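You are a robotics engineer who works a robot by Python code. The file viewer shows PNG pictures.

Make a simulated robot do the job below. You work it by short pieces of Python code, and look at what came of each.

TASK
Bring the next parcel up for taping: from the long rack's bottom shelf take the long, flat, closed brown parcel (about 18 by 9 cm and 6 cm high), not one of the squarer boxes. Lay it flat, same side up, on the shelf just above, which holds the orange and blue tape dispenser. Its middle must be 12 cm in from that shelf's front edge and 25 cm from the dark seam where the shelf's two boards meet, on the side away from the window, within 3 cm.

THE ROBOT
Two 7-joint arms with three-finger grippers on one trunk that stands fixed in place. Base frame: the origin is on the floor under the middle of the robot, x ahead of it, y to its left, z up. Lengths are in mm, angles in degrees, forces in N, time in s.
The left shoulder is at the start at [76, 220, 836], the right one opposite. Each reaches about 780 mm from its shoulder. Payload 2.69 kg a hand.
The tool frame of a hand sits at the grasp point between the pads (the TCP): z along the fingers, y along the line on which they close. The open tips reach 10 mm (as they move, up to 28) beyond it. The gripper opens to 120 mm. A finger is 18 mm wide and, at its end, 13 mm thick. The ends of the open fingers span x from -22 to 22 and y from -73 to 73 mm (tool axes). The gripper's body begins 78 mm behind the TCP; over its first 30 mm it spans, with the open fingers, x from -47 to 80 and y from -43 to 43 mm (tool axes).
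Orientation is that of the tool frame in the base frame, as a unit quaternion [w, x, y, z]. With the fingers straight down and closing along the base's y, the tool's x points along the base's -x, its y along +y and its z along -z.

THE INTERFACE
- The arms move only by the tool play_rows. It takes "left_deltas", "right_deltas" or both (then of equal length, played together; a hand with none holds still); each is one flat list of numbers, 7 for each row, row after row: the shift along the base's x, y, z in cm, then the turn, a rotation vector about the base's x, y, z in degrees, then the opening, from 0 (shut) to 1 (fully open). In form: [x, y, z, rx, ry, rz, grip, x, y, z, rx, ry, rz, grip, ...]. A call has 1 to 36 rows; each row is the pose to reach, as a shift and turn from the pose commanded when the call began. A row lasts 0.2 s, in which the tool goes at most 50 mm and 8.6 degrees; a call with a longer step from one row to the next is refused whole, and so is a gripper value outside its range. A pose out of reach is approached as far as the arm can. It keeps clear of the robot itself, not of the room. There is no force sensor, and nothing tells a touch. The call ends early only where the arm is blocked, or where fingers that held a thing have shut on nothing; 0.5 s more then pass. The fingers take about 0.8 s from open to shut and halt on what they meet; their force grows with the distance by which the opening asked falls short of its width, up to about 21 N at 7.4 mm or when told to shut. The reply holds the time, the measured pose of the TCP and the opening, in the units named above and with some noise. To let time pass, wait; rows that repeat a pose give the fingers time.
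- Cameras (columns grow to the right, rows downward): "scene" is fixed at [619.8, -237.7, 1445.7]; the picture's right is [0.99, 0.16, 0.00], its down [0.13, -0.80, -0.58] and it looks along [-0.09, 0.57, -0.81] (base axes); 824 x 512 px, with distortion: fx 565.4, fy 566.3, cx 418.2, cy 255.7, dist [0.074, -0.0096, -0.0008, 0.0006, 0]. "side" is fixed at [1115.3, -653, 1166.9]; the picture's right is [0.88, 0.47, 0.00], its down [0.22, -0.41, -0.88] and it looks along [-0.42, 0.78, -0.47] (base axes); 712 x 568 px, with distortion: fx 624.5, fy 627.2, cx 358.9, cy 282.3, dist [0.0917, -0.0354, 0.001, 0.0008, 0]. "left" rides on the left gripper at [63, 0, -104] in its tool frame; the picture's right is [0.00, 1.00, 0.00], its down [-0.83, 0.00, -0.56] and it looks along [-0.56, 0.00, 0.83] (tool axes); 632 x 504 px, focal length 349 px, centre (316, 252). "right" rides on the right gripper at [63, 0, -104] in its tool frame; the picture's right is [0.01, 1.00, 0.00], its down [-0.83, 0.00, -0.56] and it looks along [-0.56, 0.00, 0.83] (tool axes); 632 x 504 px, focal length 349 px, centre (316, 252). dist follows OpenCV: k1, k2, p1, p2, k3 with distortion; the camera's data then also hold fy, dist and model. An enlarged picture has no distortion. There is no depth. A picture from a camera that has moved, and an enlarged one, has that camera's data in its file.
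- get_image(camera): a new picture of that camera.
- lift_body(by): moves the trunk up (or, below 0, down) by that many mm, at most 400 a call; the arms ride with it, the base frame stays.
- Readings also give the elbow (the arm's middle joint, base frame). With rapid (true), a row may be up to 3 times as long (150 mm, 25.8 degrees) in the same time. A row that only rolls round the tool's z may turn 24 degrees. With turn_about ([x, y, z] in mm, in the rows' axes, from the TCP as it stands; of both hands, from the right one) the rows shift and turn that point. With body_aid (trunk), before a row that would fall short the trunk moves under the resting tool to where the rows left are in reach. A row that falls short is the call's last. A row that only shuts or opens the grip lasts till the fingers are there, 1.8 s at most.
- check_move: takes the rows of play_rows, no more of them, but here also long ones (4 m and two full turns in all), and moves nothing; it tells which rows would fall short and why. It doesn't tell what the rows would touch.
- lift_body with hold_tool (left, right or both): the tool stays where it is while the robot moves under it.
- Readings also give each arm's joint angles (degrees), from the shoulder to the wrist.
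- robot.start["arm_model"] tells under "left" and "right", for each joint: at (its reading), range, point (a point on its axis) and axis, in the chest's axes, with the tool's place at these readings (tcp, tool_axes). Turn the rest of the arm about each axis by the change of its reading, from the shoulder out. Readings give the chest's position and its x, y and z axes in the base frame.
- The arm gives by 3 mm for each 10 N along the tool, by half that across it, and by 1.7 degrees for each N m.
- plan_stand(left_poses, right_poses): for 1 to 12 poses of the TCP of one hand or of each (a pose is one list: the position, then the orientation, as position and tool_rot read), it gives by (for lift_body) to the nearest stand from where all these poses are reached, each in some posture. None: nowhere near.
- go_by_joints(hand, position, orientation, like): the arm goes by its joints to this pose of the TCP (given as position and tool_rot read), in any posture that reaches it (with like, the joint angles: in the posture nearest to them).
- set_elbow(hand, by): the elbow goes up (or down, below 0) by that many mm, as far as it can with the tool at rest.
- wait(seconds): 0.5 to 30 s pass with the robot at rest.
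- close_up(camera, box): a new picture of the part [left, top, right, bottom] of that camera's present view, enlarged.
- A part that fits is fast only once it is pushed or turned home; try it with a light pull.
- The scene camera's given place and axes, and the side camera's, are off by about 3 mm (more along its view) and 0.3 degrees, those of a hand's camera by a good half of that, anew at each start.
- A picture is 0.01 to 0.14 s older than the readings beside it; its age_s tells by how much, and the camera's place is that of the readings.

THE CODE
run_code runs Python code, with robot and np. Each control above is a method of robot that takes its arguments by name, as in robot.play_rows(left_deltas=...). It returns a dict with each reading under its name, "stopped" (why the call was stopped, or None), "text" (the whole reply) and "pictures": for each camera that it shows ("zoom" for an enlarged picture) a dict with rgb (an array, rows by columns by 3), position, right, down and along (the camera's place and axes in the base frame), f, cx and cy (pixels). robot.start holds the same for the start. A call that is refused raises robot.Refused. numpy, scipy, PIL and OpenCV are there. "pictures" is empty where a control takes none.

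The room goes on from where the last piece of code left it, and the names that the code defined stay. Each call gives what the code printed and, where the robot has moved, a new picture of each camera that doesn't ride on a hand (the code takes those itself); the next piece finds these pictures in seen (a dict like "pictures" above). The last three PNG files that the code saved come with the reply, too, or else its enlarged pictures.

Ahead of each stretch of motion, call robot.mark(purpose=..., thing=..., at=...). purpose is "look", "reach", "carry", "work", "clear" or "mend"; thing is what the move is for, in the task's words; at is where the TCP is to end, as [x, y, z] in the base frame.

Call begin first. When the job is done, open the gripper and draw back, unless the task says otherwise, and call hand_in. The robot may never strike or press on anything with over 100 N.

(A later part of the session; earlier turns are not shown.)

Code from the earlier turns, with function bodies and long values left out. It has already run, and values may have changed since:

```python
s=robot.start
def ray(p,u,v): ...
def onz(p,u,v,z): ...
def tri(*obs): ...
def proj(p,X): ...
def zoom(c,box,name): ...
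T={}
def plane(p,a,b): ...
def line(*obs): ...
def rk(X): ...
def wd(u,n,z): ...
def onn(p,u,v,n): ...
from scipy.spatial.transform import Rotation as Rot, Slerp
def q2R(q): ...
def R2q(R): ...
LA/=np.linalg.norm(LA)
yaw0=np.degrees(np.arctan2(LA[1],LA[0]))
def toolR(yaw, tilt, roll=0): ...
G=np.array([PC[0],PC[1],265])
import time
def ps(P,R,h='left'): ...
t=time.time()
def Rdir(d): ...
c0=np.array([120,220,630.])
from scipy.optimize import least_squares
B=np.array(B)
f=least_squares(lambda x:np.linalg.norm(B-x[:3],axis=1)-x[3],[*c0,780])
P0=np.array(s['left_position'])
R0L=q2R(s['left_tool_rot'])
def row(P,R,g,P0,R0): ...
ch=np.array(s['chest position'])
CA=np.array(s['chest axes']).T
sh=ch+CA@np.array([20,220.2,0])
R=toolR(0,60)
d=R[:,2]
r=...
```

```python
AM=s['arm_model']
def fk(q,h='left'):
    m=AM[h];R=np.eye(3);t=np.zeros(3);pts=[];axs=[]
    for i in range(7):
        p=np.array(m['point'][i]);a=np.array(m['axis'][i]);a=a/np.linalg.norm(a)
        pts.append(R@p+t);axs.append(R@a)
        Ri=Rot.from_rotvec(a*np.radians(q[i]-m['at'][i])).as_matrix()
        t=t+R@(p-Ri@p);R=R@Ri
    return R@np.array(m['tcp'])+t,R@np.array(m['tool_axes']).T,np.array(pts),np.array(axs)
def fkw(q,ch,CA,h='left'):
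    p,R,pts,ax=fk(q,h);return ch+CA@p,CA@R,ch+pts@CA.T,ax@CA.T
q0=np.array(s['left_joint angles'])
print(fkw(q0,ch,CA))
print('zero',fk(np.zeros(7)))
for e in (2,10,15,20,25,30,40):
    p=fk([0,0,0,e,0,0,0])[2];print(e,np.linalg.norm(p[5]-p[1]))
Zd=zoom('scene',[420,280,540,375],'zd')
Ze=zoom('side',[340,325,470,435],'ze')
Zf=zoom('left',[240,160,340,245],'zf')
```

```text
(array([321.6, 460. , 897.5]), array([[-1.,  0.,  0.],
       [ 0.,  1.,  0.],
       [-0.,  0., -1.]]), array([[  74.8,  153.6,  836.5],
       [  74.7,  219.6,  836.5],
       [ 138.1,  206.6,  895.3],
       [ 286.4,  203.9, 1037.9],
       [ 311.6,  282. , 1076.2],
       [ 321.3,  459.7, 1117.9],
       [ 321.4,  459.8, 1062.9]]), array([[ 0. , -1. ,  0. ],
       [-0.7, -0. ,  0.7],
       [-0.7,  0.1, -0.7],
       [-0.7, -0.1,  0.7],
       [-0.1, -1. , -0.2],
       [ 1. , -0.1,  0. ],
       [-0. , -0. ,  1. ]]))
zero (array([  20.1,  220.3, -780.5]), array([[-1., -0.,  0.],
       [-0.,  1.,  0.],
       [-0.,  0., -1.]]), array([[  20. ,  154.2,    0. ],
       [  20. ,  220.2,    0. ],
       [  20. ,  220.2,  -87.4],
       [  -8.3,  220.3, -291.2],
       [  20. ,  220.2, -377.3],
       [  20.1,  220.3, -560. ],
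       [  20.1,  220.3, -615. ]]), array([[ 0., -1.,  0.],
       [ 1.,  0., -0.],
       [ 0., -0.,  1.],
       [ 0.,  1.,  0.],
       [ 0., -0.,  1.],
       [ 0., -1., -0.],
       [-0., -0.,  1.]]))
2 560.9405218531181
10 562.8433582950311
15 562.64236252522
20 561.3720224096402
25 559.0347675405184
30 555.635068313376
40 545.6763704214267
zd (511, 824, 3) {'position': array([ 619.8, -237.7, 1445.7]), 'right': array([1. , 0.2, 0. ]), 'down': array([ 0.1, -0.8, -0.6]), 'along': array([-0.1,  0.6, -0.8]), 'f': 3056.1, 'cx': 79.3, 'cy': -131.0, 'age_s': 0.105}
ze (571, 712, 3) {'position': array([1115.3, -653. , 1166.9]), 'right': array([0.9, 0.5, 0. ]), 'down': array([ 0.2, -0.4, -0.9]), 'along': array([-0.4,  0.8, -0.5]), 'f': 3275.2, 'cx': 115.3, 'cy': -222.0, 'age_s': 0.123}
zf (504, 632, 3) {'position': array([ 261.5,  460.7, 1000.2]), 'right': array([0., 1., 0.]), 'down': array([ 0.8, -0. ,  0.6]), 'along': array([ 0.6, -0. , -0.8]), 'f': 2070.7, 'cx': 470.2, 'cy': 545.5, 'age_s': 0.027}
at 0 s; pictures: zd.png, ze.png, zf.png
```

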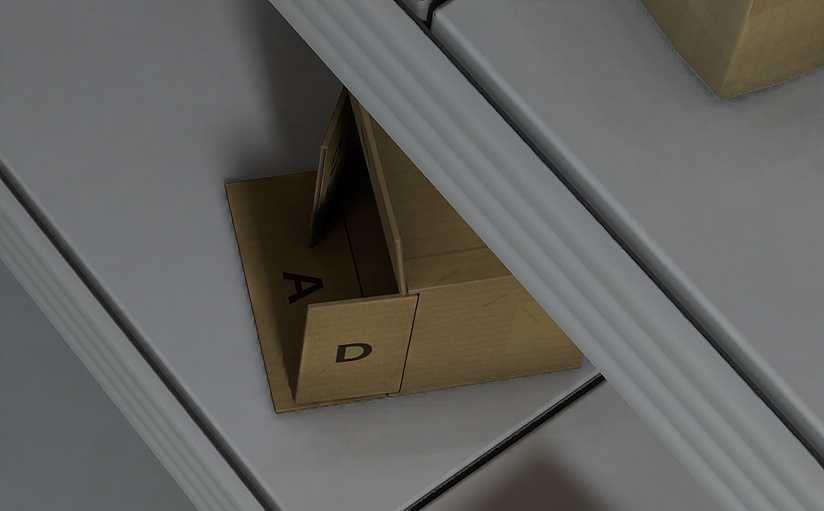

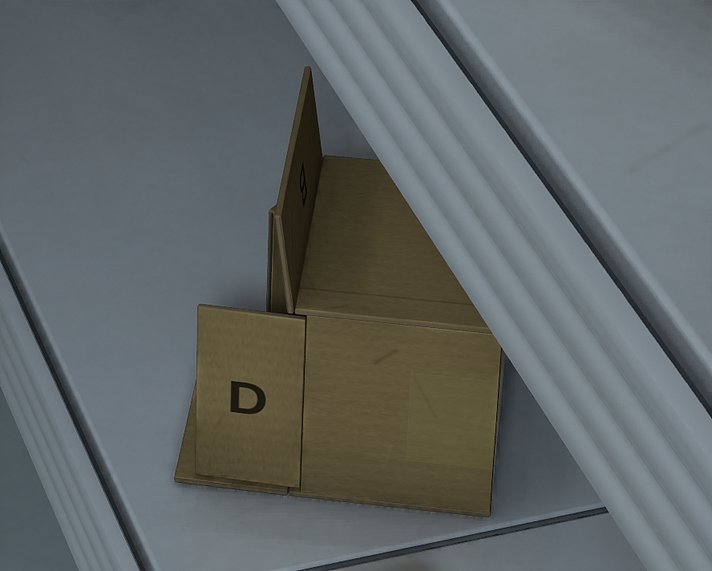

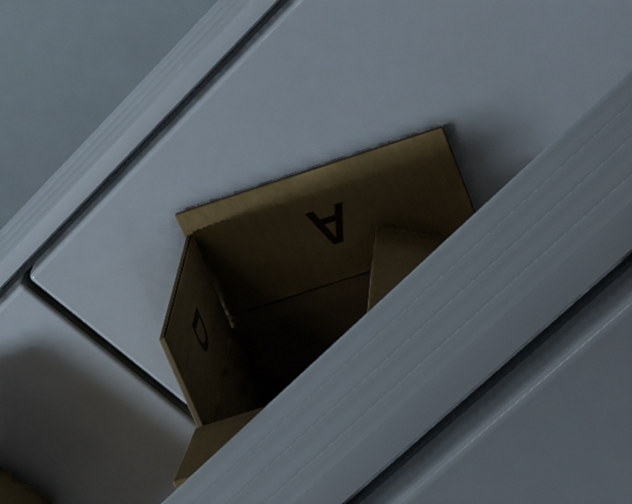

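```python
for k,o in {'Dtop':[(Zd,308,305),(Ze,198,305),(Zf,162,337)],'corner':[(Zd,408,293),(Ze,297,314),(Zf,198,426)],'flapN':[(Zd,398,240),(Ze,277,207),(Zf,175,482)],'Afar':[(Zd,225,183),(Zf,443,127)]}.items():
    T[k],e=tri(*o);print(k,T[k],rk(T[k]),e)
T['flapF']=onz(Ze,307,68,T['flapN'][2]);print(rk(T['flapF']))
rng=np.array(AM['left']['range'])
def ik(P,R,ch,CA,qi,w=0.02,qref=None):
    qref=qi if qref is None else qref
    def f(q):
        p,Rr,_,_=fkw(q,ch,CA);return np.r_[p-P,Rot.from_matrix(Rr@R.T).as_rotvec(degrees=True)*4,w*(q-qref)]
    r=least_squares(f,np.clip(qi,rng[:,0]+1e-3,rng[:,1]-1e-3),bounds=(rng[:,0],rng[:,1]),max_nfev=60);return r.x,np.linalg.norm(r.fun[:6])
def chest(shx,shz,pitch):
    C=Rot.from_euler('y',pitch,degrees=True).as_matrix();return np.array([shx,0,shz])-C@[20,0,0],C
FL=np.diag([-1.,-1,1])
chL,CAL=chest(131,630,58)
shL=np.array([131,220,630.])
for off in (20,30,40,50):
  for dy,roll in ((0,0),(5,0),(0,8),(5,5),(8,8)):
    print(off,dy,roll,[round(np.linalg.norm(G-LA*off+[0,0,3]-220.5*toolR(yaw0+dy,t,roll)[:,2]-shL)) for t in (30,35,40,45,50,55,60)])
rs=np.random.default_rng(0)
for fl in (np.eye(3),FL):
    print('flip',fl[0,0])
    for i in range(14):
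        q,e=ik(G-LA*45,toolR(yaw0+3,42,5)@fl,chL,CAL,rs.uniform(rng[:,0],rng[:,1]),w=0.002)
        if e<1: print(q,rk(fkw(q,chL,CAL)[2][3]))
```

```text
Dtop [618.3 347.  328.4] [ 65.9  32.3 328.4] [1.9, 1.7, 1.1]
corner [657.4 358.4 329.3] [ 46.3  68.1 329.3] [2.0, 1.4, 1.7]
flapN [649.1 355.2 381.5] [ 50.   59.9 381.5] [0.0, 0.4, 0.3]
Afar [573.2 448.7 243.3] [169.7  72.2 243.3] [0.4, 0.4]
[145.5 107.4 381.5]
20 0 0 [588, 580, 574, 570, 567, 566, 568]
20 5 0 [581, 573, 566, 561, 557, 556, 556]
20 0 8 [570, 563, 558, 555, 554, 555, 557]
20 5 5 [571, 563, 557, 552, 550, 549, 551]
20 8 8 [564, 555, 548, 544, 541, 540, 542]
30 0 0 [581, 573, 568, 564, 561, 561, 562]
30 5 0 [575, 566, 559, 554, 551, 550, 551]
30 0 8 [563, 557, 552, 549, 548, 549, 552]
30 5 5 [565, 557, 550, 546, 544, 543, 545]
30 8 8 [557, 548, 542, 537, 535, 534, 536]
40 0 0 [574, 567, 562, 558, 556, 555, 557]
40 5 0 [568, 560, 553, 548, 545, 544, 545]
40 0 8 [557, 550, 546, 543, 542, 543, 546]
40 5 5 [558, 550, 544, 540, 538, 537, 539]
40 8 8 [550, 542, 535, 531, 529, 528, 530]
50 0 0 [568, 561, 555, 552, 550, 550, 552]
50 5 0 [561, 553, 547, 542, 540, 539, 540]
50 0 8 [550, 544, 539, 537, 536, 538, 541]
50 5 5 [551, 544, 538, 534, 532, 532, 534]
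50 8 8 [543, 535, 529, 525, 523, 523, 525]
flip 1.0
[ 109.    -3.1 -147.    42.1    8.9   62.8  112.3] [ 149.5 -231.4  464.8]
[138.5  24.1  51.3  42.1 -20.6 -20.  -61.3] [ 200.9 -142.6  567.4]
[129.5  27.8  79.8  42.1 -61.8 -26.5 -42.8] [ 219.  -143.1  539.4]
[124.8  28.1  93.2  42.1 -75.9 -30.6 -39.5] [ 223.7 -146.7  525.2]
[138.6  24.1  51.3  42.1 -20.4 -20.  -61.4] [ 200.8 -142.6  567.5]
[136.4  25.5  58.8  42.1 -33.3 -21.2 -54.7] [ 206.7 -141.7  560.5]
[144.9  16.1  21.6  42.1  35.4 -21.5 -91.9] [ 171.9 -153.5  588.3]
[133.9  26.7  66.8  42.1 134.7  22.9 131. ] [ 212.1 -141.6  552.7]
[130.2  27.7  77.8  42.1 120.6  25.9 136.4] [ 218.1 -142.8  541.6]
[110.4  21.4 140.5  42.1  65.2  46.5 138.2] [ 218.8 -174.   477.6]
[136.9  25.2  56.9  42.1 149.8  20.9 123.8] [ 205.3 -141.9  562.3]
flip -1.0
[135.1  26.1  62.9  42.  140.5  22.1 -51.7] [ 209.5 -141.6  556.6]
[111.4  22.5 136.1  42.1  68.6  45.  -41. ] [ 220.7 -170.6  481.6]
[144.7   0.4 -22.4  42.1  92.4 -36.8  72.8] [ 125.  -188.4  587.4]
[ 118.2  -10.7 -112.9   42.1  -16.9   61.9  -82.2] [ 117.8 -239.8  494.8]
[ 144.9   16.    21.3   42.  -144.1   21.6  -92.1] [ 171.5 -153.7  588.4]
[132.9  27.   69.9  42.  -49.4 -23.7 132.6] [ 213.8 -141.8  549.6]
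[119.4  27.1 109.3  42.  -90.1 -35.9 141.6] [ 225.9 -153.6  508.1]
[145.8  13.3  13.3  42.1  49.  -23.6  82. ] [ 162.7 -158.7  591.4]
[115.6  25.5 121.2  42.1  80.1  40.  -38.9] [ 225.1 -160.3  495.8]
[136.8  25.3  57.5  42.  -31.  -21.  124.2] [ 205.6 -141.9  561.7]
at 0 s; pictures: none, as the robot has not moved
```

```python
HP=np.array([[sx*22,sy*73,10] for sx in(-1,1) for sy in(-1,1)]+[[sx*22,sy*80,-40] for sx in(-1,1) for sy in(-1,1)]+[[x,y,z] for x in(-47,85) for y in(-45,70) for z in(-78,-140)])
def report(q,ch,CA):
    p,R,pts,_=fkw(q,ch,CA);H=rk(p+HP@R.T)
    return f"tcp {p} rk {rk(p)} hand nmax {H[:,1].max():.0f} zmin {H[:,2].min():.0f} wrist {rk(pts[5])} elbow {pts[3]} n {rk(pts[3])[1]:.0f} dir {R[:,2]}"
Rg=toolR(yaw0+5,45)
for Ppre in (wd(-90,-150,620),):
  for q3 in (40,70,100):
    q,e=ik(Ppre,Rg,ch,CA,np.array([135,30,q3,80,-30,-30,-50.]),w=np.array([0,0,.1,0,0,0,0]))
    print(Ppre,q,e)
    for t in np.linspace(0,1,9): print('  ',report(q0+(q-q0)*t,ch,CA))
    q2,e=ik(Ppre-[0,0,204],Rg,chL,CAL,q);print(' low',q2,e,report(q2,chL,CAL))
print(robot.check_move(left_deltas=row(Ppre,Rg,1,P0,R0L))['text'])
```

```text
[599.2 107.9 620. ] [ 152.7   31.5   40.   100.4 -123.1  -15.3   64.2] 8.625229501363331e-13
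   tcp [321.6 460.  897.5] rk [355.4 -98.  897.5] hand nmax -15 zmin 887 wrist [ 355.4  -98.5 1117.9] elbow [ 286.4  203.9 1037.9] n -304 dir [ 0.  0. -1.]
   tcp [277.  483.  820.7] rk [ 403.1 -113.4  820.7] hand nmax 6 zmin 799 wrist [ 345.8  -44.3 1022. ] elbow [ 299.4  229.3 1023.7] n -277 dir [-0.4 -0.  -0.9]
   tcp [249.3 507.7 765.6] rk [ 440.2 -115.6  765.6] hand nmax 19 zmin 728 wrist [322.6 -18.8 925.1] elbow [ 309.7  252.1 1007.9] n -253 dir [-0.7  0.1 -0.7]
   tcp [258.9 533.5 710.3] rk [451.7 -90.6 710.3] hand nmax 34 zmin 663 wrist [287.  -19.4 838.4] elbow [317.2 272.5 991.5] n -234 dir [-0.8  0.3 -0.6]
   tcp [310.4 537.6 639.8] rk [418.2 -51.3 639.8] hand nmax 40 zmin 588 wrist [241.7 -40.4 771.4] elbow [322.  290.8 975.8] n -217 dir [-0.6  0.5 -0.6]
   tcp [392.7 491.9 564.9] rk [327.7 -25.2 564.9] hand nmax 50 zmin 514 wrist [190.8 -74.2 730.5] elbow [324.3 307.6 961.4] n -204 dir [-0.3  0.6 -0.8]
   tcp [484.2 387.4 518.7] rk [189.1 -34.1 518.7] hand nmax 41 zmin 478 wrist [ 139.9 -112.7  718.7] elbow [324.  323.6 948.9] n -193 dir [ 0.1  0.4 -0.9]
   tcp [560.  245.4 534.3] rk [ 35.1 -80.7 534.3] hand nmax -6 zmin 500 wrist [  95.4 -148.7  735.2] elbow [321.3 339.6 938.4] n -183 dir [ 0.4  0.  -0.9]
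   tcp [599.2 107.9 620. ] rk [ -90. -150.  620.] hand nmax -73 zmin 597 wrist [  63.5 -176.9  775.9] elbow [316.1 356.2 929.8] n -175 dir [ 0.6 -0.4 -0.7]
 low [ 170.    42.9   50.1  115.7 -132.8  -29.3   66.6] 0.006970208458388246 tcp [599.2 107.9 416. ] rk [ -90. -150.  416.] hand nmax -73 zmin 393 wrist [  63.5 -176.9  571.9] elbow [349.2 402.6 698.6] n -119 dir [ 0.6 -0.4 -0.7]
[599.2 107.9 620. ] [ 132.8   42.7   70.   100.4 -116.3  -33.8   39.2] 6.846273913526902e-13
   tcp [321.6 460.  897.5] rk [355.4 -98.  897.5] hand nmax -15 zmin 887 wrist [ 355.4  -98.5 1117.9] elbow [ 286.4  203.9 1037.9] n -304 dir [ 0.  0. -1.]
   tcp [283.  467.  794.3] rk [ 387.6 -120.5  794.3] hand nmax 11 zmin 770 wrist [338.9 -31.2 989.9] elbow [ 308.2  236.1 1012.1] n -266 dir [-0.4 -0.1 -0.9]
   tcp [249.7 469.6 717.7] rk [ 412.9 -142.2  717.7] hand nmax 9 zmin 692 wrist [308.8 -11.8 861.7] elbow [323.9 264.5 983.2] n -234 dir [-0.8 -0.1 -0.7]
   tcp [242.3 469.9 644.8] rk [ 418.3 -147.2  644.8] hand nmax -5 zmin 618 wrist [265.9 -31.6 754.5] elbow [333.6 289.3 953.7] n -210 dir [-0.9  0.1 -0.5]
   tcp [268.3 448.5 562.4] rk [ 384.9 -143.9  562.4] hand nmax -28 zmin 533 wrist [213.8 -75.  683.2] elbow [337.7 311.6 925.8] n -191 dir [-0.8  0.3 -0.5]
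   tcp [326.2 385.3 486.2] rk [ 299.2 -147.5  486.2] hand nmax -61 zmin 460 wrist [ 158.4 -123.6  654.2] elbow [336.8 332.5 901.2] n -177 dir [-0.5  0.4 -0.8]
   tcp [410.8 283.3 453.4] rk [ 167.2 -159.6  453.4] hand nmax -80 zmin 437 wrist [ 108.6 -161.8  665.9] elbow [331.2 353.3 880.5] n -167 dir [-0.2  0.2 -1. ]
   tcp [509.7 176.  496.7] rk [  21.4 -165.3  496.7] hand nmax -87 zmin 478 wrist [  74.  -180.   710.3] elbow [321.2 374.9 863.8] n -158 dir [ 0.2 -0.1 -1. ]
   tcp [599.2 107.9 620. ] rk [ -90. -150.  620.] hand nmax -73 zmin 597 wrist [  63.5 -176.9  775.9] elbow [306.3 397.8 851.2] n -153 dir [ 0.6 -0.4 -0.7]
 low [ 146.6   50.5   79.8  115.7 -126.9  -44.    46.3] 0.006247850365072296 tcp [599.2 107.9 416. ] rk [ -90. -150.  416.] hand nmax -73 zmin 393 wrist [  63.5 -176.9  571.9] elbow [337.5 427.2 620.1] n -110 dir [ 0.6 -0.4 -0.7]
[599.2 107.9 620. ] [ 110.7   44.1  100.   100.4 -120.2  -49.1   26.9] 9.041120956786365e-13
   tcp [321.6 460.  897.5] rk [355.4 -98.  897.5] hand nmax -15 zmin 887 wrist [ 355.4  -98.5 1117.9] elbow [ 286.4  203.9 1037.9] n -304 dir [ 0.  0. -1.]
   tcp [286.3 449.9 773.5] rk [ 373.2 -130.2  773.5] hand nmax 11 zmin 742 wrist [324.  -22.  959.2] elbow [317.3 236.5 999.2] n -259 dir [-0.5 -0.2 -0.8]
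   tcp [246.1 434.  686.2] rk [ 390.2 -169.8  686.2] hand nmax -13 zmin 647 wrist [282.2 -16.4 801.9] elbow [338.1 264.  955.9] n -225 dir [-0.8 -0.1 -0.5]
   tcp [226.3 415.3 607.7] rk [ 391.  -197.2  607.7] hand nmax -51 zmin 561 wrist [231.  -63.9 680.1] elbow [349.  287.2 912.7] n -201 dir [-0.9  0.1 -0.3]
   tcp [235.2 372.3 522.8] rk [ 354.3 -221.1  522.8] hand nmax -81 zmin 469 wrist [ 173.1 -133.9  613.2] elbow [351.2 308.  873.3] n -184 dir [-0.9  0.3 -0.4]
   tcp [277.6 289.  451.1] rk [ 265.3 -249.9  451.1] hand nmax -122 zmin 400 wrist [ 115.5 -194.7  603.2] elbow [346.2 328.6 839.6] n -173 dir [-0.7  0.3 -0.7]
   tcp [360.2 183.  431.4] rk [ 131.9 -266.2  431.4] hand nmax -150 zmin 398 wrist [  69.8 -223.9  638.6] elbow [335.1 350.8 812.4] n -166 dir [-0.3  0.1 -0.9]
   tcp [478.2 105.6 489.5] rk [  -6.2 -237.3  489.5] hand nmax -147 zmin 469 wrist [  49.  -214.9  701.7] elbow [318.2 375.5 791.9] n -160 dir [ 0.1 -0.2 -1. ]
   tcp [599.2 107.9 620. ] rk [ -90. -150.  620.] hand nmax -73 zmin 597 wrist [  63.5 -176.9  775.9] elbow [295.4 402.5 778. ] n -157 dir [ 0.6 -0.4 -0.7]
 low [ 122.9   49.3  109.   115.7 -127.8  -57.1   33.4] 0.004384693871993558 tcp [599.2 107.9 416. ] rk [ -90. -150.  416.] hand nmax -73 zmin 393 wrist [  63.5 -176.9  571.9] elbow [325.1 423.6 549. ] n -121 dir [ 0.6 -0.4 -0.7]
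left hand would fall short: row 1 (row 1: the arm would meet the robot's body; short by 395.0 mm and 42.0 degrees; another posture of the arm reaches the last pose; with body_aid the robot looks for a place from which the rows are in reach)
at 0 s; pictures: scene, side
```

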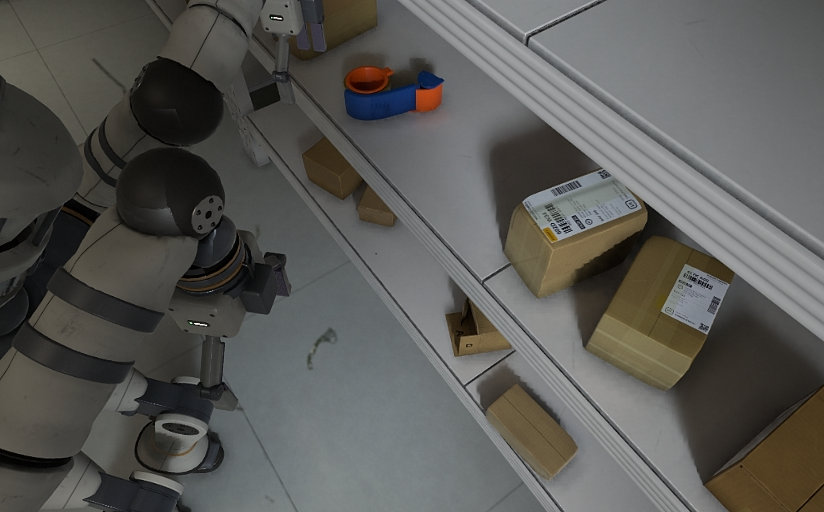

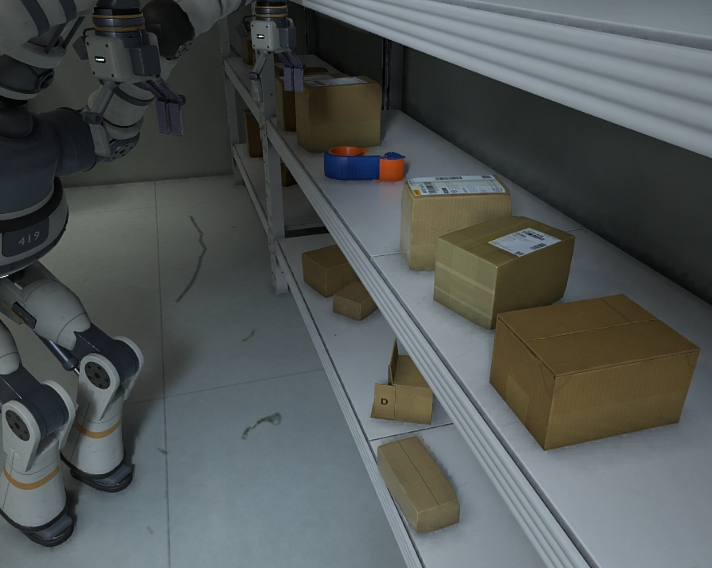

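```python
def bez(C,t):
    C=[np.array(c,float) for c in C]
    while len(C)>1: C=[a*(1-t)+b*t for a,b in zip(C[:-1],C[1:])]
    return C[0]
def slerp(Ra,Rb,t): return Rot.from_rotvec(Rot.from_matrix(Rb@Ra.T).as_rotvec()*t).as_matrix()@Ra
def sm(t): t=np.clip(t,0,1);return t*t*(3-2*t)
def rows(path,P0,R0): return sum([row(P,R,g,P0,R0) for P,R,g in path],[])
def steps(path,P0,R0):
    Ps=[P0]+[p[0] for p in path];Rs=[R0]+[p[1] for p in path]
    return max(np.linalg.norm(a-b) for a,b in zip(Ps[:-1],Ps[1:])),max(np.degrees(Rot.from_matrix(a@b.T).magnitude()) for a,b in zip(Rs[:-1],Rs[1:]))
def sim(path,q,ch,CA,every=2):
    for i,(P,R,g) in enumerate(path):
        q,e=ik(P,R,ch,CA,q)
        if i%every==every-1 or i==len(path)-1: print(i,q,round(e,1),report(q,ch,CA))
    return q
Ppre=wd(-90,-150,600)
for C in ([P0,[300,400,650],[380,220,520],Ppre],[P0,[290,400,600],[330,260,500],Ppre],[P0,[320,390,700],[450,220,560],Ppre]):
  for t0 in (0,0.3):
    path=[(bez(C,t),slerp(R0L,Rg,np.clip((t-t0)/(1-t0),0,1)),1) for t in np.linspace(0,1,21)[1:]]
    print(C[1:3],t0,steps(path,P0,R0L),robot.check_move(left_deltas=rows(path,P0,R0L))['text'])
  sim(path,q0,ch,CA)
```

```text
[[300, 400, 650], [380, 220, 520]] 0 (np.float64(37.709507735594606), np.float64(2.828363297370804)) every row is in reach
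[[300, 400, 650], [380, 220, 520]] 0.3 (np.float64(37.709507735594606), np.float64(4.040518996244002)) left hand would fall short: row 7, 8, 9, 10, 11, 12, 13, 14, 15, 16, 17, 18, 19, 20 (row 7: joint 1, 2 at its end (1 is at the shoulder); short by 21.0 mm and 3.0 degrees; another posture of the arm reaches the last pose; with body_aid the robot looks for a place from which the rows are in reach)
1 [163.8 -15.2 -93.9 104.1  51.9 -93.6 -91.4] 0.0 tcp [319.4 438.5 826.1] rk [ 341.7 -114.8  826.1] hand nmax -32 zmin 816 wrist [ 341.4 -115.1 1046.6] elbow [ 303.8  170.4 1011.8] n -315 dir [-0.  0. -1.]
3 [158.4 -21.3 -89.1 116.   58.8 -86.7 -93.6] 0.0 tcp [322.  411.1 763.3] rk [ 320.4 -132.3  763.3] hand nmax -50 zmin 753 wrist [ 320.1 -132.7  983.8] elbow [314.7 140.3 984. ] n -329 dir [-0.  0. -1.]
5 [170.  -23.  -66.1 123.2  57.1 -67.4 -84.9] 1.7 tcp [331.4 379.8 708.2] rk [ 291.6 -147.7  708.2] hand nmax -65 zmin 698 wrist [ 291.9 -147.2  928.7] elbow [ 285.2  129.7 1018.8] n -357 dir [-0. -0. -1.]
7 [170.  -23.  -56.3 129.9  71.2 -60.  -95.7] 6.1 tcp [347.9 346.4 660.3] rk [ 256.3 -159.7  660.3] hand nmax -79 zmin 645 wrist [ 281.2 -167.7  879.2] elbow [ 287.5  127.6 1015.1] n -357 dir [ 0.1 -0.1 -1. ]
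9 [ 170.   -23.   -45.2  133.7   87.   -54.2 -106.8] 5.5 tcp [370.9 306.8 623. ] rk [ 212.  -171.3  623. ] hand nmax -93 zmin 604 wrist [ 260.  -188.5  837.5] elbow [ 289.4  124.4 1011.1] n -358 dir [ 0.2 -0.1 -1. ]
11 [ 170.   -23.   -34.   134.   102.   -49.7 -116.9] 1.5 tcp [400.9 263.7 597.9] rk [ 160.4 -180.5  597.9] hand nmax -105 zmin 577 wrist [ 230.  -205.8  805.6] elbow [ 290.6  120.5 1007.4] n -360 dir [ 0.3 -0.1 -0.9]
13 [ 168.4  -23.   -25.7  130.3  114.   -47.9 -124.9] 0.0 tcp [438.5 222.  582.2] rk [ 104.3 -183.2  582.2] hand nmax -107 zmin 559 wrist [ 196.1 -213.   780.4] elbow [295.7 117.3 998.8] n -358 dir [ 0.4 -0.2 -0.9]
15 [ 166.1  -23.   -20.3  123.3  121.3  -46.9 -129.9] 0.0 tcp [484.1 181.8 576.5] rk [  43.6 -179.3  576.5] hand nmax -102 zmin 553 wrist [ 157.5 -210.7  762.6] elbow [301.8 115.  988.5] n -356 dir [ 0.5 -0.3 -0.8]
17 [ 163.5  -23.   -17.7  113.2  123.8  -45.8 -131. ] 0.0 tcp [537.6 143.4 582.2] rk [ -21.4 -168.6  582.2] hand nmax -92 zmin 558 wrist [ 113.2 -199.   754.2] elbow [308.5 113.9 977.2] n -352 dir [ 0.5 -0.3 -0.8]
19 [ 160.   -22.1  -17.1   99.4  121.6  -44.2 -128.2] 0.0 tcp [599.2 107.9 600. ] rk [ -90. -150.  600.] hand nmax -73 zmin 577 wrist [  63.6 -177.   755.8] elbow [318.  117.9 963.5] n -342 dir [ 0.6 -0.4 -0.7]
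[[290, 400, 600], [330, 260, 500]] 0 (np.float64(46.844440110846605), np.float64(2.828363297370804)) every row is in reach
[[290, 400, 600], [330, 260, 500]] 0.3 (np.float64(46.844440110846605), np.float64(4.040518996244002)) every row is in reach
1 [163.  -15.3 -93.2 106.5  52.8 -91.7 -92.8] 0.0 tcp [315.7 439.6 813.4] rk [ 345.1 -116.7  813.4] hand nmax -34 zmin 803 wrist [ 344.8 -117.1 1033.9] elbow [ 306.3  170.2 1008.4] n -314 dir [-0.  0. -1.]
3 [157.2 -20.4 -87.5 119.2  61.  -83.5 -96.5] 0.0 tcp [313.4 414.9 742.2] rk [ 329.2 -135.7  742.2] hand nmax -53 zmin 732 wrist [ 328.9 -136.1  962.7] elbow [319.2 144.6 978.8] n -322 dir [-0.  0. -1.]
5 [162.5 -23.  -70.3 126.9  64.9 -68.2 -93.3] 0.0 tcp [317.3 386.2 682.8] rk [ 306.1 -153.2  682.8] hand nmax -71 zmin 673 wrist [ 305.8 -153.6  903.3] elbow [306.3 130.4 991.5] n -341 dir [ 0.  0. -1.]
7 [ 163.3  -23.   -59.4  134.1   79.7  -60.9 -105.2] 0.0 tcp [328.5 353.9 635.2] rk [ 275.4 -168.   635.2] hand nmax -88 zmin 621 wrist [ 297.8 -179.1  854.3] elbow [306.4 128.3 990.1] n -343 dir [ 0.1 -0.  -1. ]
9 [ 162.4  -23.   -49.3  137.5   95.6  -58.1 -117.1] 0.0 tcp [347.8 318.5 599.6] rk [ 236.6 -179.4  599.6] hand nmax -102 zmin 581 wrist [ 282.3 -199.   814.4] elbow [310.1 125.7 982.7] n -342 dir [ 0.2 -0.1 -1. ]
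11 [ 162.   -23.   -39.4  137.4  109.3  -56.6 -126.4] 0.0 tcp [376.2 280.3 575.8] rk [ 189.5 -186.3  575.8] hand nmax -111 zmin 555 wrist [ 258.5 -212.2  783.6] elbow [312.  122.5 977.5] n -343 dir [ 0.3 -0.1 -0.9]
13 [ 162.3  -23.   -30.5  133.9  119.2  -54.9 -132.6] 0.0 tcp [414.6 239.7 563.9] rk [ 133.7 -187.7  563.9] hand nmax -111 zmin 541 wrist [ 225.5 -217.6  762.1] elbow [311.6 119.2 975.9] n -346 dir [ 0.4 -0.2 -0.9]
15 [ 162.8  -23.   -23.5  126.9  124.7  -52.2 -135.4] 0.0 tcp [463.9 197.1 564. ] rk [  68.7 -182.8  564. ] hand nmax -106 zmin 540 wrist [ 182.6 -214.1  750.1] elbow [310.2 116.3 976.1] n -349 dir [ 0.5 -0.3 -0.8]
17 [ 162.5  -23.   -19.1  115.9  125.8  -48.7 -134.2] 0.0 tcp [525.1 153.1 576. ] rk [  -5.7 -170.5  576. ] hand nmax -94 zmin 552 wrist [ 128.9 -200.9  748. ] elbow [310.9 114.5 973.5] n -350 dir [ 0.5 -0.3 -0.8]
19 [ 159.8  -22.6  -17.6   99.4  121.7  -44.6 -127.8] 0.0 tcp [599.2 107.9 600. ] rk [ -90. -150.  600.] hand nmax -73 zmin 577 wrist [  63.6 -177.   755.8] elbow [317.6 115.9 962.4] n -344 dir [ 0.6 -0.4 -0.7]
[[320, 390, 700], [450, 220, 560]] 0 (np.float64(31.130655736487835), np.float64(2.828363297370804)) left hand would fall short: row 8, 9, 10, 11, 12, 13, 14, 15 (row 8: joint 1, 2 at its end (1 is at the shoulder); short by 21.0 mm and 2.0 degrees; another posture of the arm reaches the last pose; with body_aid the robot looks for a place from which the rows are in reach)
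[[320, 390, 700], [450, 220, 560]] 0.3 (np.float64(31.130655736487835), np.float64(4.040518996244002)) left hand would fall short: row 5, 6, 7, 8, 9, 10, 11, 12, 13, 14, 15, 16, 17, 18, 19, 20 (row 5: the arm would meet the robot's body; short by 14.0 mm and 0.0 degrees; another posture of the arm reaches the last pose; with body_aid the robot looks for a place from which the rows are in reach)
1 [164.4 -15.3 -94.4 101.2  51.3 -95.8 -89.5] 0.0 tcp [326.2 436.1 839.4] rk [ 335.2 -111.7  839.4] hand nmax -29 zmin 829 wrist [ 334.9 -112.1 1059.8] elbow [ 301.6  170.2 1014.5] n -317 dir [-0.  0. -1.]
3 [159.4 -21.7 -90.4 111.1  57.2 -90.6 -89.7] 0.0 tcp [336.4 407.2 786.4] rk [ 307.5 -124.8  786.4] hand nmax -42 zmin 776 wrist [ 307.2 -125.2 1006.8] elbow [311.2 138.2 988.3] n -333 dir [-0.  0. -1.]
5 [170.  -23.  -68.3 115.5  54.  -74.3 -79.3] 7.3 tcp [354.6 379.2 737. ] rk [ 274.8 -131.7  737. ] hand nmax -47 zmin 726 wrist [ 276.9 -127.9  957.4] elbow [ 284.7  130.1 1019.6] n -357 dir [-0. -0. -1.]
7 [170.  -23.  -59.1 120.6  65.2 -67.3 -86.7] 15.8 tcp [379.1 348.4 691.1] rk [ 235.7 -136.1  691.1] hand nmax -53 zmin 674 wrist [ 263.4 -138.4  909.8] elbow [ 286.9  128.3 1016.1] n -357 dir [ 0.1 -0.1 -1. ]
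9 [170.  -23.  -48.7 123.7  77.8 -60.3 -95. ] 18.0 tcp [407.9 310.6 652.1] rk [ 188.6 -142.4  652.1] hand nmax -62 zmin 630 wrist [ 240.5 -152.6  866.2] elbow [ 288.9  125.5 1012.3] n -357 dir [ 0.2 -0.1 -1. ]
11 [ 170.   -23.   -37.9  124.3   91.   -53.5 -103.7] 14.1 tcp [440.2 267.7 623.1] rk [ 135.5 -149.8  623.1] hand nmax -73 zmin 600 wrist [ 209.3 -168.9  830. ] elbow [ 290.3  121.9 1008.6] n -359 dir [ 0.3 -0.2 -0.9]
13 [ 170.   -23.   -27.8  122.4  103.1  -47.3 -112.1] 5.0 tcp [474.7 222.4 606.2] rk [  79.  -157.3  606.2] hand nmax -81 zmin 583 wrist [ 172.5 -185.   803.9] elbow [ 290.9  118.1 1005.5] n -361 dir [ 0.4 -0.2 -0.9]
15 [ 167.7  -23.   -21.6  117.2  112.9  -44.7 -119.8] 0.0 tcp [512.9 180.8 596.6] rk [  22.6 -159.6  596.6] hand nmax -83 zmin 573 wrist [ 136.5 -191.   782.8] elbow [297.6 115.6 995. ] n -358 dir [ 0.5 -0.3 -0.8]
17 [ 163.7  -23.   -18.9  109.2  119.1  -44.6 -125.1] 0.0 tcp [555.1 143.1 593.3] rk [ -34.  -156.4  593.3] hand nmax -80 zmin 570 wrist [ 100.6 -186.8  765.2] elbow [307.9 114.4 978.5] n -352 dir [ 0.5 -0.3 -0.8]
19 [ 159.7  -22.9  -18.    99.4  121.8  -44.9 -127.6] 0.0 tcp [599.2 107.9 600. ] rk [ -90. -150.  600.] hand nmax -73 zmin 577 wrist [  63.6 -177.   755.8] elbow [317.4 114.5 961.7] n -345 dir [ 0.6 -0.4 -0.7]
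at 0 s; pictures: scene, side
```

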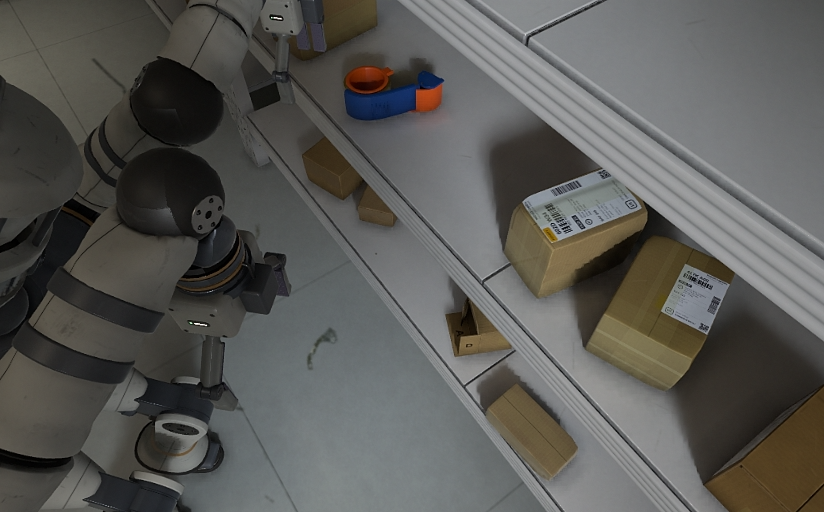

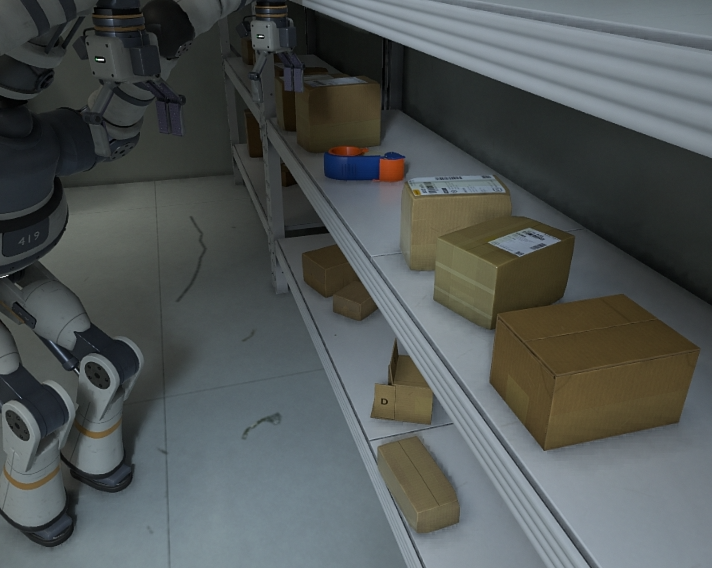

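```python
P1=np.array([400,230,560.])
C=[P0,[295,415,700],[320,330,570],P1]
R1=slerp(R0L,Rg,0.7)
path1=[(bez(C,t),slerp(R0L,R1,t),1) for t in np.r_[0.04,np.linspace(0.11,0.96,13),1]]
print(steps(path1,P0,R0L),robot.check_move(left_deltas=rows(path1,P0,R0L))['text'])
q1=sim(path1,q0,ch,CA,1)
Ppre=wd(-70,-170,590)
for q3 in (50,70):
    q,e=ik(Ppre,Rg,ch,CA,np.array([135,30,q3,80,-30,-30,-50.]),w=np.array([0,0,.1,0,0,0,0]))
    for qq in (q,np.r_[q[:4],q[4]+180,-q[5],q[6]-180]):
        print(Ppre,qq,e)
        for t in np.linspace(0,1,7): print('  ',report(q1+(qq-q1)*t,ch,CA))
```

```text
99.4 -89.9] 0.0 tcp [320.2 454.3 873.2] rk [ 352.4 -103.1  873.2] hand nmax -21 zmin 862 wrist [ 356.5 -105.7 1093.7] elbow [ 290.6  193.3 1032.3] n -308 dir [ 0. -0. -1.]
1 [166.8 -13.5 -93.9 104.2  52.3 -93.6 -95.3] 0.0 tcp [315.9 443.7 834.1] rk [ 347.8 -113.6  834.1] hand nmax -33 zmin 822 wrist [ 359.7 -120.  1054.2] elbow [ 295.5  179.  1024.3] n -315 dir [ 0.1 -0.  -1. ]
2 [ 165.3  -15.6  -91.   112.9   56.6  -88.6 -100.7] 0.0 tcp [313.2 431.8 796.7] rk [ 341.3 -124.   796.7] hand nmax -44 zmin 783 wrist [ 361.1 -133.9 1016.1] elbow [ 299.8  168.6 1016.4] n -319 dir [ 0.1 -0.  -1. ]
3 [ 163.9  -17.1  -87.6  120.3   61.6  -84.4 -106.2] 0.0 tcp [312.1 418.8 761.6] rk [ 332.9 -133.9  761.6] hand nmax -55 zmin 746 wrist [ 360.7 -147.1  979.9] elbow [ 304.   161.2 1008.7] n -321 dir [ 0.1 -0.  -1. ]
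4 [ 162.5  -18.1  -83.7  126.5   67.5  -80.9 -111.7] 0.0 tcp [312.6 404.8 728.9] rk [ 322.6 -143.4  728.9] hand nmax -65 zmin 712 wrist [ 358.5 -159.6  945.8] elbow [ 308.4  156.1 1000.7] n -322 dir [ 0.2 -0.1 -1. ]
5 [ 160.9  -18.8  -79.4  131.6   74.1  -78.3 -117.2] 0.0 tcp [314.7 389.8 698.8] rk [ 310.5 -152.4  698.8] hand nmax -75 zmin 681 wrist [ 354.5 -171.5  913.9] elbow [313.4 152.3 991.9] n -321 dir [ 0.2 -0.1 -1. ]
6 [ 159.   -19.3  -74.8  135.6   81.3  -76.7 -122.5] 0.0 tcp [318.5 374.  671.2] rk [ 296.6 -161.   671.2] hand nmax -85 zmin 652 wrist [ 348.7 -182.5  884.3] elbow [318.6 149.  981.9] n -320 dir [ 0.2 -0.1 -1. ]
7 [ 157.   -20.   -69.9  138.7   88.9  -76.  -127.3] 0.0 tcp [323.9 357.2 646.4] rk [ 281.  -169.   646.4] hand nmax -94 zmin 626 wrist [ 341.1 -192.7  857.2] elbow [323.9 145.  970.6] n -319 dir [ 0.3 -0.1 -1. ]
8 [ 154.8  -21.   -65.   140.8   96.4  -76.1 -131.4] 0.0 tcp [330.9 339.7 624.5] rk [ 263.6 -176.4  624.5] hand nmax -101 zmin 604 wrist [ 331.8 -202.1  832.5] elbow [328.4 139.3 958.3] n -320 dir [ 0.3 -0.1 -0.9]
9 [ 152.7  -22.4  -60.2  142.   103.7  -76.6 -134.5] 0.0 tcp [339.6 321.4 605.5] rk [ 244.5 -183.1  605.5] hand nmax -108 zmin 584 wrist [ 320.8 -210.5  810.6] elbow [331.3 131.3 945.9] n -323 dir [ 0.3 -0.2 -0.9]
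10 [ 153.   -23.   -53.8  142.4  110.1  -75.  -137.4] 0.0 tcp [349.9 302.5 589.7] rk [ 223.8 -189.2  589.7] hand nmax -113 zmin 567 wrist [ 308.  -218.   791.4] elbow [330.7 127.  943.8] n -327 dir [ 0.4 -0.2 -0.9]
11 [ 154.2  -23.   -46.9  142.2  115.8  -72.4 -140.2] 0.0 tcp [361.8 282.9 577. ] rk [ 201.5 -194.6  577. ] hand nmax -118 zmin 554 wrist [ 293.5 -224.5  775.1] elbow [328.7 125.  946.7] n -329 dir [ 0.4 -0.2 -0.9]
12 [ 155.6  -23.   -40.6  141.3  120.9  -69.9 -142.6] 0.0 tcp [375.4 262.7 567.7] rk [ 177.6 -199.2  567.7] hand nmax -123 zmin 544 wrist [ 277.4 -229.9  761.8] elbow [326.3 122.9 950.4] n -333 dir [ 0.4 -0.2 -0.9]
13 [ 157.1  -23.   -34.7  139.9  125.2  -67.3 -144.6] 0.0 tcp [390.7 241.9 561.8] rk [ 152.1 -203.1  561.8] hand nmax -126 zmin 538 wrist [ 259.6 -234.2  751.7] elbow [323.2 120.8 955.3] n -336 dir [ 0.4 -0.2 -0.9]
14 [ 158.1  -23.   -31.6  138.9  127.2  -65.8 -145.5] 0.0 tcp [400. 230. 560.] rk [ 137.1 -204.9  560. ] hand nmax -128 zmin 536 wrist [ 248.8 -236.2  747.5] elbow [321.1 119.6 958.6] n -339 dir [ 0.5 -0.3 -0.9]
[570.9 107.9 590. ] [ 142.8   39.2   50.   106.7   44.9   24.6 -113.6] 1.5828095334839952e-12
   tcp [400. 230. 560.] rk [ 137.1 -204.9  560. ] hand nmax -128 zmin 536 wrist [ 248.8 -236.2  747.5] elbow [321.1 119.6 958.6] n -339 dir [ 0.5 -0.3 -0.9]
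   tcp [340.2 175.1 503.1] rk [ 140.4 -286.   503.1] hand nmax -179 zmin 465 wrist [ 226.6 -244.7  701.8] elbow [338.4 164.6 950.9] n -295 dir [ 0.1 -0.4 -0.9]
   tcp [305.7 123.1 482. ] rk [ 128.  -347.1  482. ] hand nmax -216 zmin 435 wrist [ 195.5 -258.3  672.1] elbow [348.2 210.4 940. ] n -255 dir [-0.1 -0.5 -0.9]
   tcp [311.8  82.  479.4] rk [  94.5 -371.8  479.4] hand nmax -237 zmin 429 wrist [ 158.2 -267.2  662.7] elbow [350.5 256.3 927.1] n -221 dir [-0.1 -0.5 -0.8]
   tcp [364.5  55.9 490.5] rk [  38.9 -353.   490.5] hand nmax -228 zmin 444 wrist [ 121.1 -262.7  674.1] elbow [345.  301.5 913.1] n -193 dir [-0.  -0.6 -0.8]
   tcp [458.3  57.1 524.1] rk [ -26.5 -285.6  524.1] hand nmax -184 zmin 488 wrist [  93.  -239.4  703.5] elbow [331.4 345.4 898.9] n -172 dir [ 0.2 -0.5 -0.8]
   tcp [570.9 107.9 590. ] rk [ -70. -170.  590.] hand nmax -93 zmin 567 wrist [  83.6 -197.   745.8] elbow [309.8 386.9 885.2] n -158 dir [ 0.6 -0.4 -0.7]
[570.9 107.9 590. ] [ 142.8   39.2   50.   106.7  224.9  -24.6 -293.6] 1.5828095334839952e-12
   tcp [400. 230. 560.] rk [ 137.1 -204.9  560. ] hand nmax -128 zmin 536 wrist [ 248.8 -236.2  747.5] elbow [321.1 119.6 958.6] n -339 dir [ 0.5 -0.3 -0.9]
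   tcp [428.9 210.7 525.2] rk [ 103.1 -198.   525.2] hand nmax -122 zmin 499 wrist [ 226.6 -244.7  701.8] elbow [338.4 164.6 950.9] n -295 dir [ 0.5 -0.2 -0.8]
   tcp [452.9 188.1 501.4] rk [  70.1 -197.   501.4] hand nmax -123 zmin 468 wrist [ 195.4 -258.3  672.1] elbow [348.2 210.4 940. ] n -255 dir [ 0.6 -0.2 -0.8]
   tcp [474.1 163.1 491.1] rk [  37.4 -199.6  491.1] hand nmax -126 zmin 455 wrist [ 158.2 -267.3  662.7] elbow [350.5 256.3 927.1] n -221 dir [ 0.6 -0.2 -0.8]
   tcp [497.  136.8 498.4] rk [   2.6 -202.   498.4] hand nmax -128 zmin 465 wrist [ 121.1 -262.8  674.1] elbow [345.  301.5 913.1] n -193 dir [ 0.6 -0.2 -0.8]
   tcp [528.  114.1 529.6] rk [ -35.3 -196.   529.6] hand nmax -121 zmin 502 wrist [  93.  -239.4  703.5] elbow [331.4 345.4 898.9] n -172 dir [ 0.6 -0.3 -0.8]
   tcp [570.8 107.9 590. ] rk [ -70.  -170.1  590. ] hand nmax -93 zmin 567 wrist [  83.5 -197.   745.9] elbow [309.8 386.9 885.2] n -158 dir [ 0.6 -0.4 -0.7]
[570.9 107.9 590. ] [ 128.3   45.4   70.   106.6 -128.4  -34.6   48.4] 8.596730037896666e-13
   tcp [400. 230. 560.] rk [ 137.1 -204.9  560. ] hand nmax -128 zmin 536 wrist [ 248.8 -236.2  747.5] elbow [321.1 119.6 958.6] n -339 dir [ 0.5 -0.3 -0.9]
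   tcp [244.3 107.4 532.9] rk [ 160.2 -401.7  532.9] hand nmax -246 zmin 473 wrist [ 224.1 -257.5  686.9] elbow [343.7 168.2 939.5] n -288 dir [-0.3 -0.7 -0.7]
   tcp [138.7  87.7 574.2] rk [ 220.7 -490.4  574.2] hand nmax -332 zmin 499 wrist [ 188.7 -286.3  651.2] elbow [356.1 217.6 916.6] n -245 dir [-0.8 -0.6 -0.3]
   tcp [125.9 116.  558.8] rk [ 249.8 -479.5  558.8] hand nmax -303 zmin 485 wrist [ 146.  -304.8  644.3] elbow [358.  267.2 892.4] n -208 dir [-0.9 -0.2 -0.4]
   tcp [213.3 107.6 498.7] rk [ 182.2 -423.5  498.7] hand nmax -260 zmin 441 wrist [ 105.2 -298.3  663. ] elbow [349.  316.3 868.9] n -180 dir [-0.6 -0.2 -0.7]
   tcp [384.9  77.7 491.9] rk [  39.9 -323.   491.9] hand nmax -206 zmin 459 wrist [  79.8 -260.7  699.5] elbow [329.  363.8 848.5] n -161 dir [-0.1 -0.3 -0.9]
   tcp [570.9 107.9 590. ] rk [ -70. -170.  590.] hand nmax -93 zmin 567 wrist [  83.5 -196.9  745.9] elbow [298.2 408.4 832.9] n -151 dir [ 0.6 -0.4 -0.7]
[570.9 107.9 590. ] [ 128.3   45.4   70.   106.6   51.6   34.6 -131.6] 8.596730037896666e-13
   tcp [400. 230. 560.] rk [ 137.1 -204.9  560. ] hand nmax -128 zmin 536 wrist [ 248.8 -236.2  747.5] elbow [321.1 119.6 958.6] n -339 dir [ 0.5 -0.3 -0.9]
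   tcp [321.6 158.9 489.2] rk [ 142.1 -310.6  489.2] hand nmax -197 zmin 449 wrist [ 224.1 -257.5  686.9] elbow [343.7 168.2 939.5] n -288 dir [ 0.1 -0.4 -0.9]
   tcp [273.8  87.9 469.8] rk [ 125.5 -394.5  469.8] hand nmax -256 zmin 418 wrist [ 188.7 -286.3  651.2] elbow [356.1 217.6 916.6] n -245 dir [-0.1 -0.5 -0.8]
   tcp [278.   31.  475.7] rk [  82.3 -431.8  475.7] hand nmax -290 zmin 420 wrist [ 146.  -304.9  644.3] elbow [358.  267.2 892.4] n -208 dir [-0.2 -0.6 -0.8]
   tcp [339.8  -0.8 495.3] rk [  16.1 -410.4  495.3] hand nmax -277 zmin 444 wrist [ 105.2 -298.4  663. ] elbow [349.  316.3 868.9] n -180 dir [-0.1 -0.6 -0.8]
   tcp [449.1  15.5 531.7] rk [ -49.5 -321.5  531.7] hand nmax -213 zmin 493 wrist [  79.9 -260.8  699.5] elbow [329.  363.8 848.5] n -161 dir [ 0.2 -0.6 -0.8]
   tcp [570.9 107.9 590. ] rk [ -70.  -169.9  590. ] hand nmax -93 zmin 567 wrist [  83.5 -197.   745.9] elbow [298.2 408.4 832.9] n -151 dir [ 0.6 -0.4 -0.7]
at 0 s; pictures: scene, side
```

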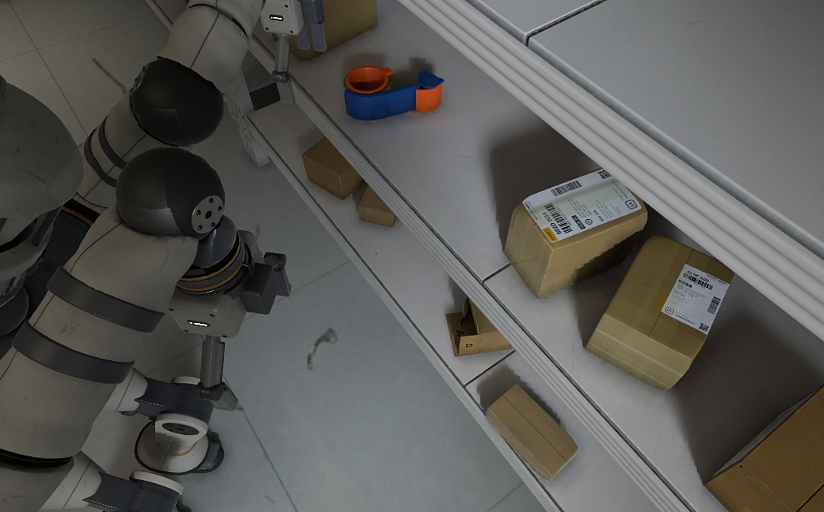

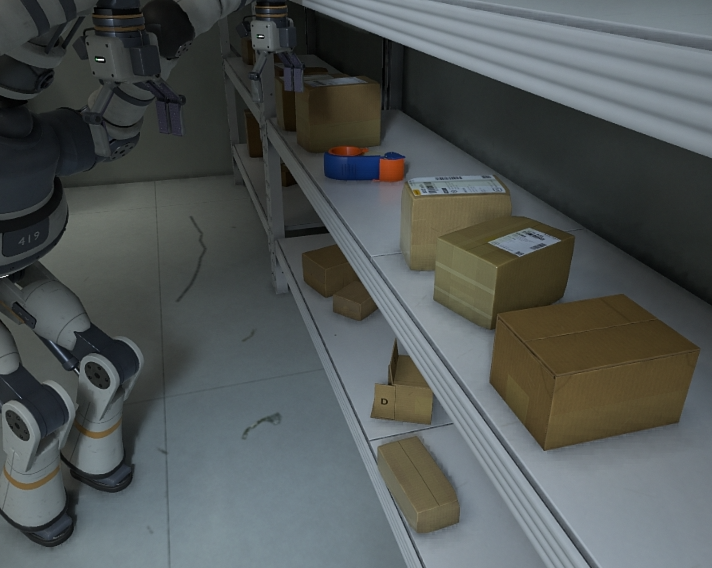

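```python
def boxd(X,lo,hi):
    d=np.maximum(np.maximum(np.array(lo)-X,X-np.array(hi)),0);return np.linalg.norm(d,axis=-1)
OBS=[([-1100,-18,188],[1000,420,240]),([-1100,-18,612],[1000,420,670]),([-1100,-18,1053],[1000,420,1112]),([-90,45,670],[25,250,830]),([-700,30,670],[-100,320,820]),([380,25,670],[540,230,735]),([8,23,240],[170,190,330]),([48,58,330],[148,110,383])]
def clear(q,ch,CA,det=False):
    p,R,pts,_=fkw(q,ch,CA);t=np.linspace(0,1,6)[:,None]
    X=np.r_[p+HP@R.T,pts[5]*(1-t)+(p-R[:,2]*130)*t,pts[3]*(1-t)+pts[5]*t,pts[1]*(1-t)+pts[3]*t];r=np.r_[np.zeros(len(HP)),[45]*6,np.linspace(65,48,6),[65]*6]
    X=rk(X);d=np.array([boxd(X,*o)-r for o in OBS])
    return (d.min(),np.unravel_index(d.argmin(),d.shape)) if det else d.min()
def jl(qa,qb,ch,CA):
    ts=np.linspace(0,1,15);Q=[qa+(qb-qa)*t for t in ts];P=np.array([fkw(q,ch,CA)[0] for q in Q]);a,b=P[0],P[-1]
    k=np.clip((P-a)@(b-a)/((b-a)@(b-a)),0,1);dev=np.linalg.norm(P-a-k[:,None]*(b-a),axis=1).max()
    return dict(dev=round(dev),sink=round(min(a[2],b[2])-P[:,2].min()),clear=round(min(clear(q,ch,CA) for q in Q)),L=round(np.linalg.norm(np.diff(P,axis=0),axis=1).sum()),xmin=round(P[:,0].min()))
res=[]
for P1,k in (([300,410,800],0.),([330,400,800],0.3),([370,370,810],0.6),([400,340,820],0.9),([330,370,700],0.4),([390,330,720],0.8)):
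    R1=slerp(R0L,Rg,k);pa=[(P0+(np.array(P1)-P0)*t,slerp(R0L,R1,t),1) for t in np.linspace(0,1,8)[1:]]
    q1=q0
    for P,R,g in pa:q1,e=ik(P,R,ch,CA,q1)
    print(P1,k,q1,round(e,1),robot.check_move(left_deltas=rows(pa,P0,R0L))['text'][:110])
    for Ppre in (wd(-70,-170,570),wd(0,-200,560)):
        q,e=ik(Ppre,Rg,ch,CA,np.array([130,40,60,100,-120,-30,50.]),w=np.array([0,0,.1,0,0,0,0]))
        for qq in (q,np.r_[q[:4],q[4]+180,-q[5],q[6]]):
            print('    ',Ppre,qq,jl(q1,qq,ch,CA))
```

```text
[300, 410, 800] 0.0 [162.7 -21.4 -93.4 115.5  52.7 -90.  -95.2] 0.0 every row is in reach
     [570.9 107.9 570. ] [ 132.6   42.3   60.   105.2 -134.9  -28.7   58.5] {'dev': 297, 'sink': 148, 'clear': 56, 'L': 934, 'xmin': 156}
     [570.9 107.9 570. ] [132.6  42.3  60.  105.2  45.1  28.7  58.5] {'dev': 270, 'sink': 149, 'clear': 40, 'L': 822, 'xmin': 292}
     [500.2 136.3 560. ] [ 129.7   54.9   60.   122.  -148.5  -34.8   64.8] {'dev': 318, 'sink': 141, 'clear': 72, 'L': 958, 'xmin': 103}
     [500.2 136.3 560. ] [129.7  54.9  60.  122.   31.5  34.8  64.8] {'dev': 289, 'sink': 136, 'clear': 69, 'L': 834, 'xmin': 219}
[330, 400, 800] 0.3 [ 168.8  -19.4  -88.6  117.8   60.9  -89.9 -106.2] 0.0 every row is in reach
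     [570.9 107.9 570. ] [ 132.6   42.3   60.   105.2 -134.9  -28.7   58.5] {'dev': 295, 'sink': 139, 'clear': 65, 'L': 914, 'xmin': 164}
     [570.9 107.9 570. ] [132.6  42.3  60.  105.2  45.1  28.7  58.5] {'dev': 251, 'sink': 133, 'clear': 38, 'L': 772, 'xmin': 319}
     [500.2 136.3 560. ] [ 129.7   54.9   60.   122.  -148.5  -34.8   64.8] {'dev': 319, 'sink': 133, 'clear': 79, 'L': 945, 'xmin': 108}
     [500.2 136.3 560. ] [129.7  54.9  60.  122.   31.5  34.8  64.8] {'dev': 271, 'sink': 123, 'clear': 65, 'L': 790, 'xmin': 245}
[370, 370, 810] 0.6 [ 170.   -19.8  -86.3  119.5   71.5  -96.  -115.9] 0.0 every row is in reach
     [570.9 107.9 570. ] [ 132.6   42.3   60.   105.2 -134.9  -28.7   58.5] {'dev': 315, 'sink': 135, 'clear': 70, 'L': 941, 'xmin': 163}
     [570.9 107.9 570. ] [132.6  42.3  60.  105.2  45.1  28.7  58.5] {'dev': 251, 'sink': 124, 'clear': 39, 'L': 753, 'xmin': 333}
     [500.2 136.3 560. ] [ 129.7   54.9   60.   122.  -148.5  -34.8   64.8] {'dev': 344, 'sink': 129, 'clear': 84, 'L': 983, 'xmin': 104}
     [500.2 136.3 560. ] [129.7  54.9  60.  122.   31.5  34.8  64.8] {'dev': 269, 'sink': 114, 'clear': 61, 'L': 779, 'xmin': 253}
[400, 340, 820] 0.9 [ 170.   -19.   -83.5  121.6   81.6 -103.3 -126.8] 0.0 every row is in reach
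     [570.9 107.9 570. ] [ 132.6   42.3   60.   105.2 -134.9  -28.7   58.5] {'dev': 341, 'sink': 133, 'clear': 74, 'L': 978, 'xmin': 155}
     [570.9 107.9 570. ] [132.6  42.3  60.  105.2  45.1  28.7  58.5] {'dev': 250, 'sink': 116, 'clear': 46, 'L': 739, 'xmin': 339}
     [500.2 136.3 560. ] [ 129.7   54.9   60.   122.  -148.5  -34.8   64.8] {'dev': 369, 'sink': 125, 'clear': 91, 'L': 1027, 'xmin': 98}
     [500.2 136.3 560. ] [129.7  54.9  60.  122.   31.5  34.8  64.8] {'dev': 263, 'sink': 104, 'clear': 60, 'L': 771, 'xmin': 256}
[330, 370, 700] 0.4 [ 162.3  -20.1  -77.4  133.9   78.3  -80.6 -122.3] 0.0 every row is in reach
     [570.9 107.9 570. ] [ 132.6   42.3   60.   105.2 -134.9  -28.7   58.5] {'dev': 263, 'sink': 139, 'clear': 67, 'L': 911, 'xmin': 115}
     [570.9 107.9 570. ] [132.6  42.3  60.  105.2  45.1  28.7  58.5] {'dev': 261, 'sink': 135, 'clear': 67, 'L': 725, 'xmin': 262}
     [500.2 136.3 560. ] [ 129.7   54.9   60.   122.  -148.5  -34.8   64.8] {'dev': 292, 'sink': 127, 'clear': 67, 'L': 957, 'xmin': 62}
     [500.2 136.3 560. ] [129.7  54.9  60.  122.   31.5  34.8  64.8] {'dev': 284, 'sink': 113, 'clear': 67, 'L': 738, 'xmin': 191}
[390, 330, 720] 0.8 [ 166.7  -18.3  -70.   132.6   89.2  -88.5 -135.2] 0.0 every row is in reach
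     [570.9 107.9 570. ] [ 132.6   42.3   60.   105.2 -134.9  -28.7   58.5] {'dev': 294, 'sink': 129, 'clear': 63, 'L': 928, 'xmin': 133}
     [570.9 107.9 570. ] [132.6  42.3  60.  105.2  45.1  28.7  58.5] {'dev': 254, 'sink': 114, 'clear': 63, 'L': 678, 'xmin': 301}
     [500.2 136.3 560. ] [ 129.7   54.9   60.   122.  -148.5  -34.8   64.8] {'dev': 333, 'sink': 118, 'clear': 63, 'L': 983, 'xmin': 78}
     [500.2 136.3 560. ] [129.7  54.9  60.  122.   31.5  34.8  64.8] {'dev': 276, 'sink': 96, 'clear': 63, 'L': 703, 'xmin': 227}
at 0 s; pictures: scene, side
```

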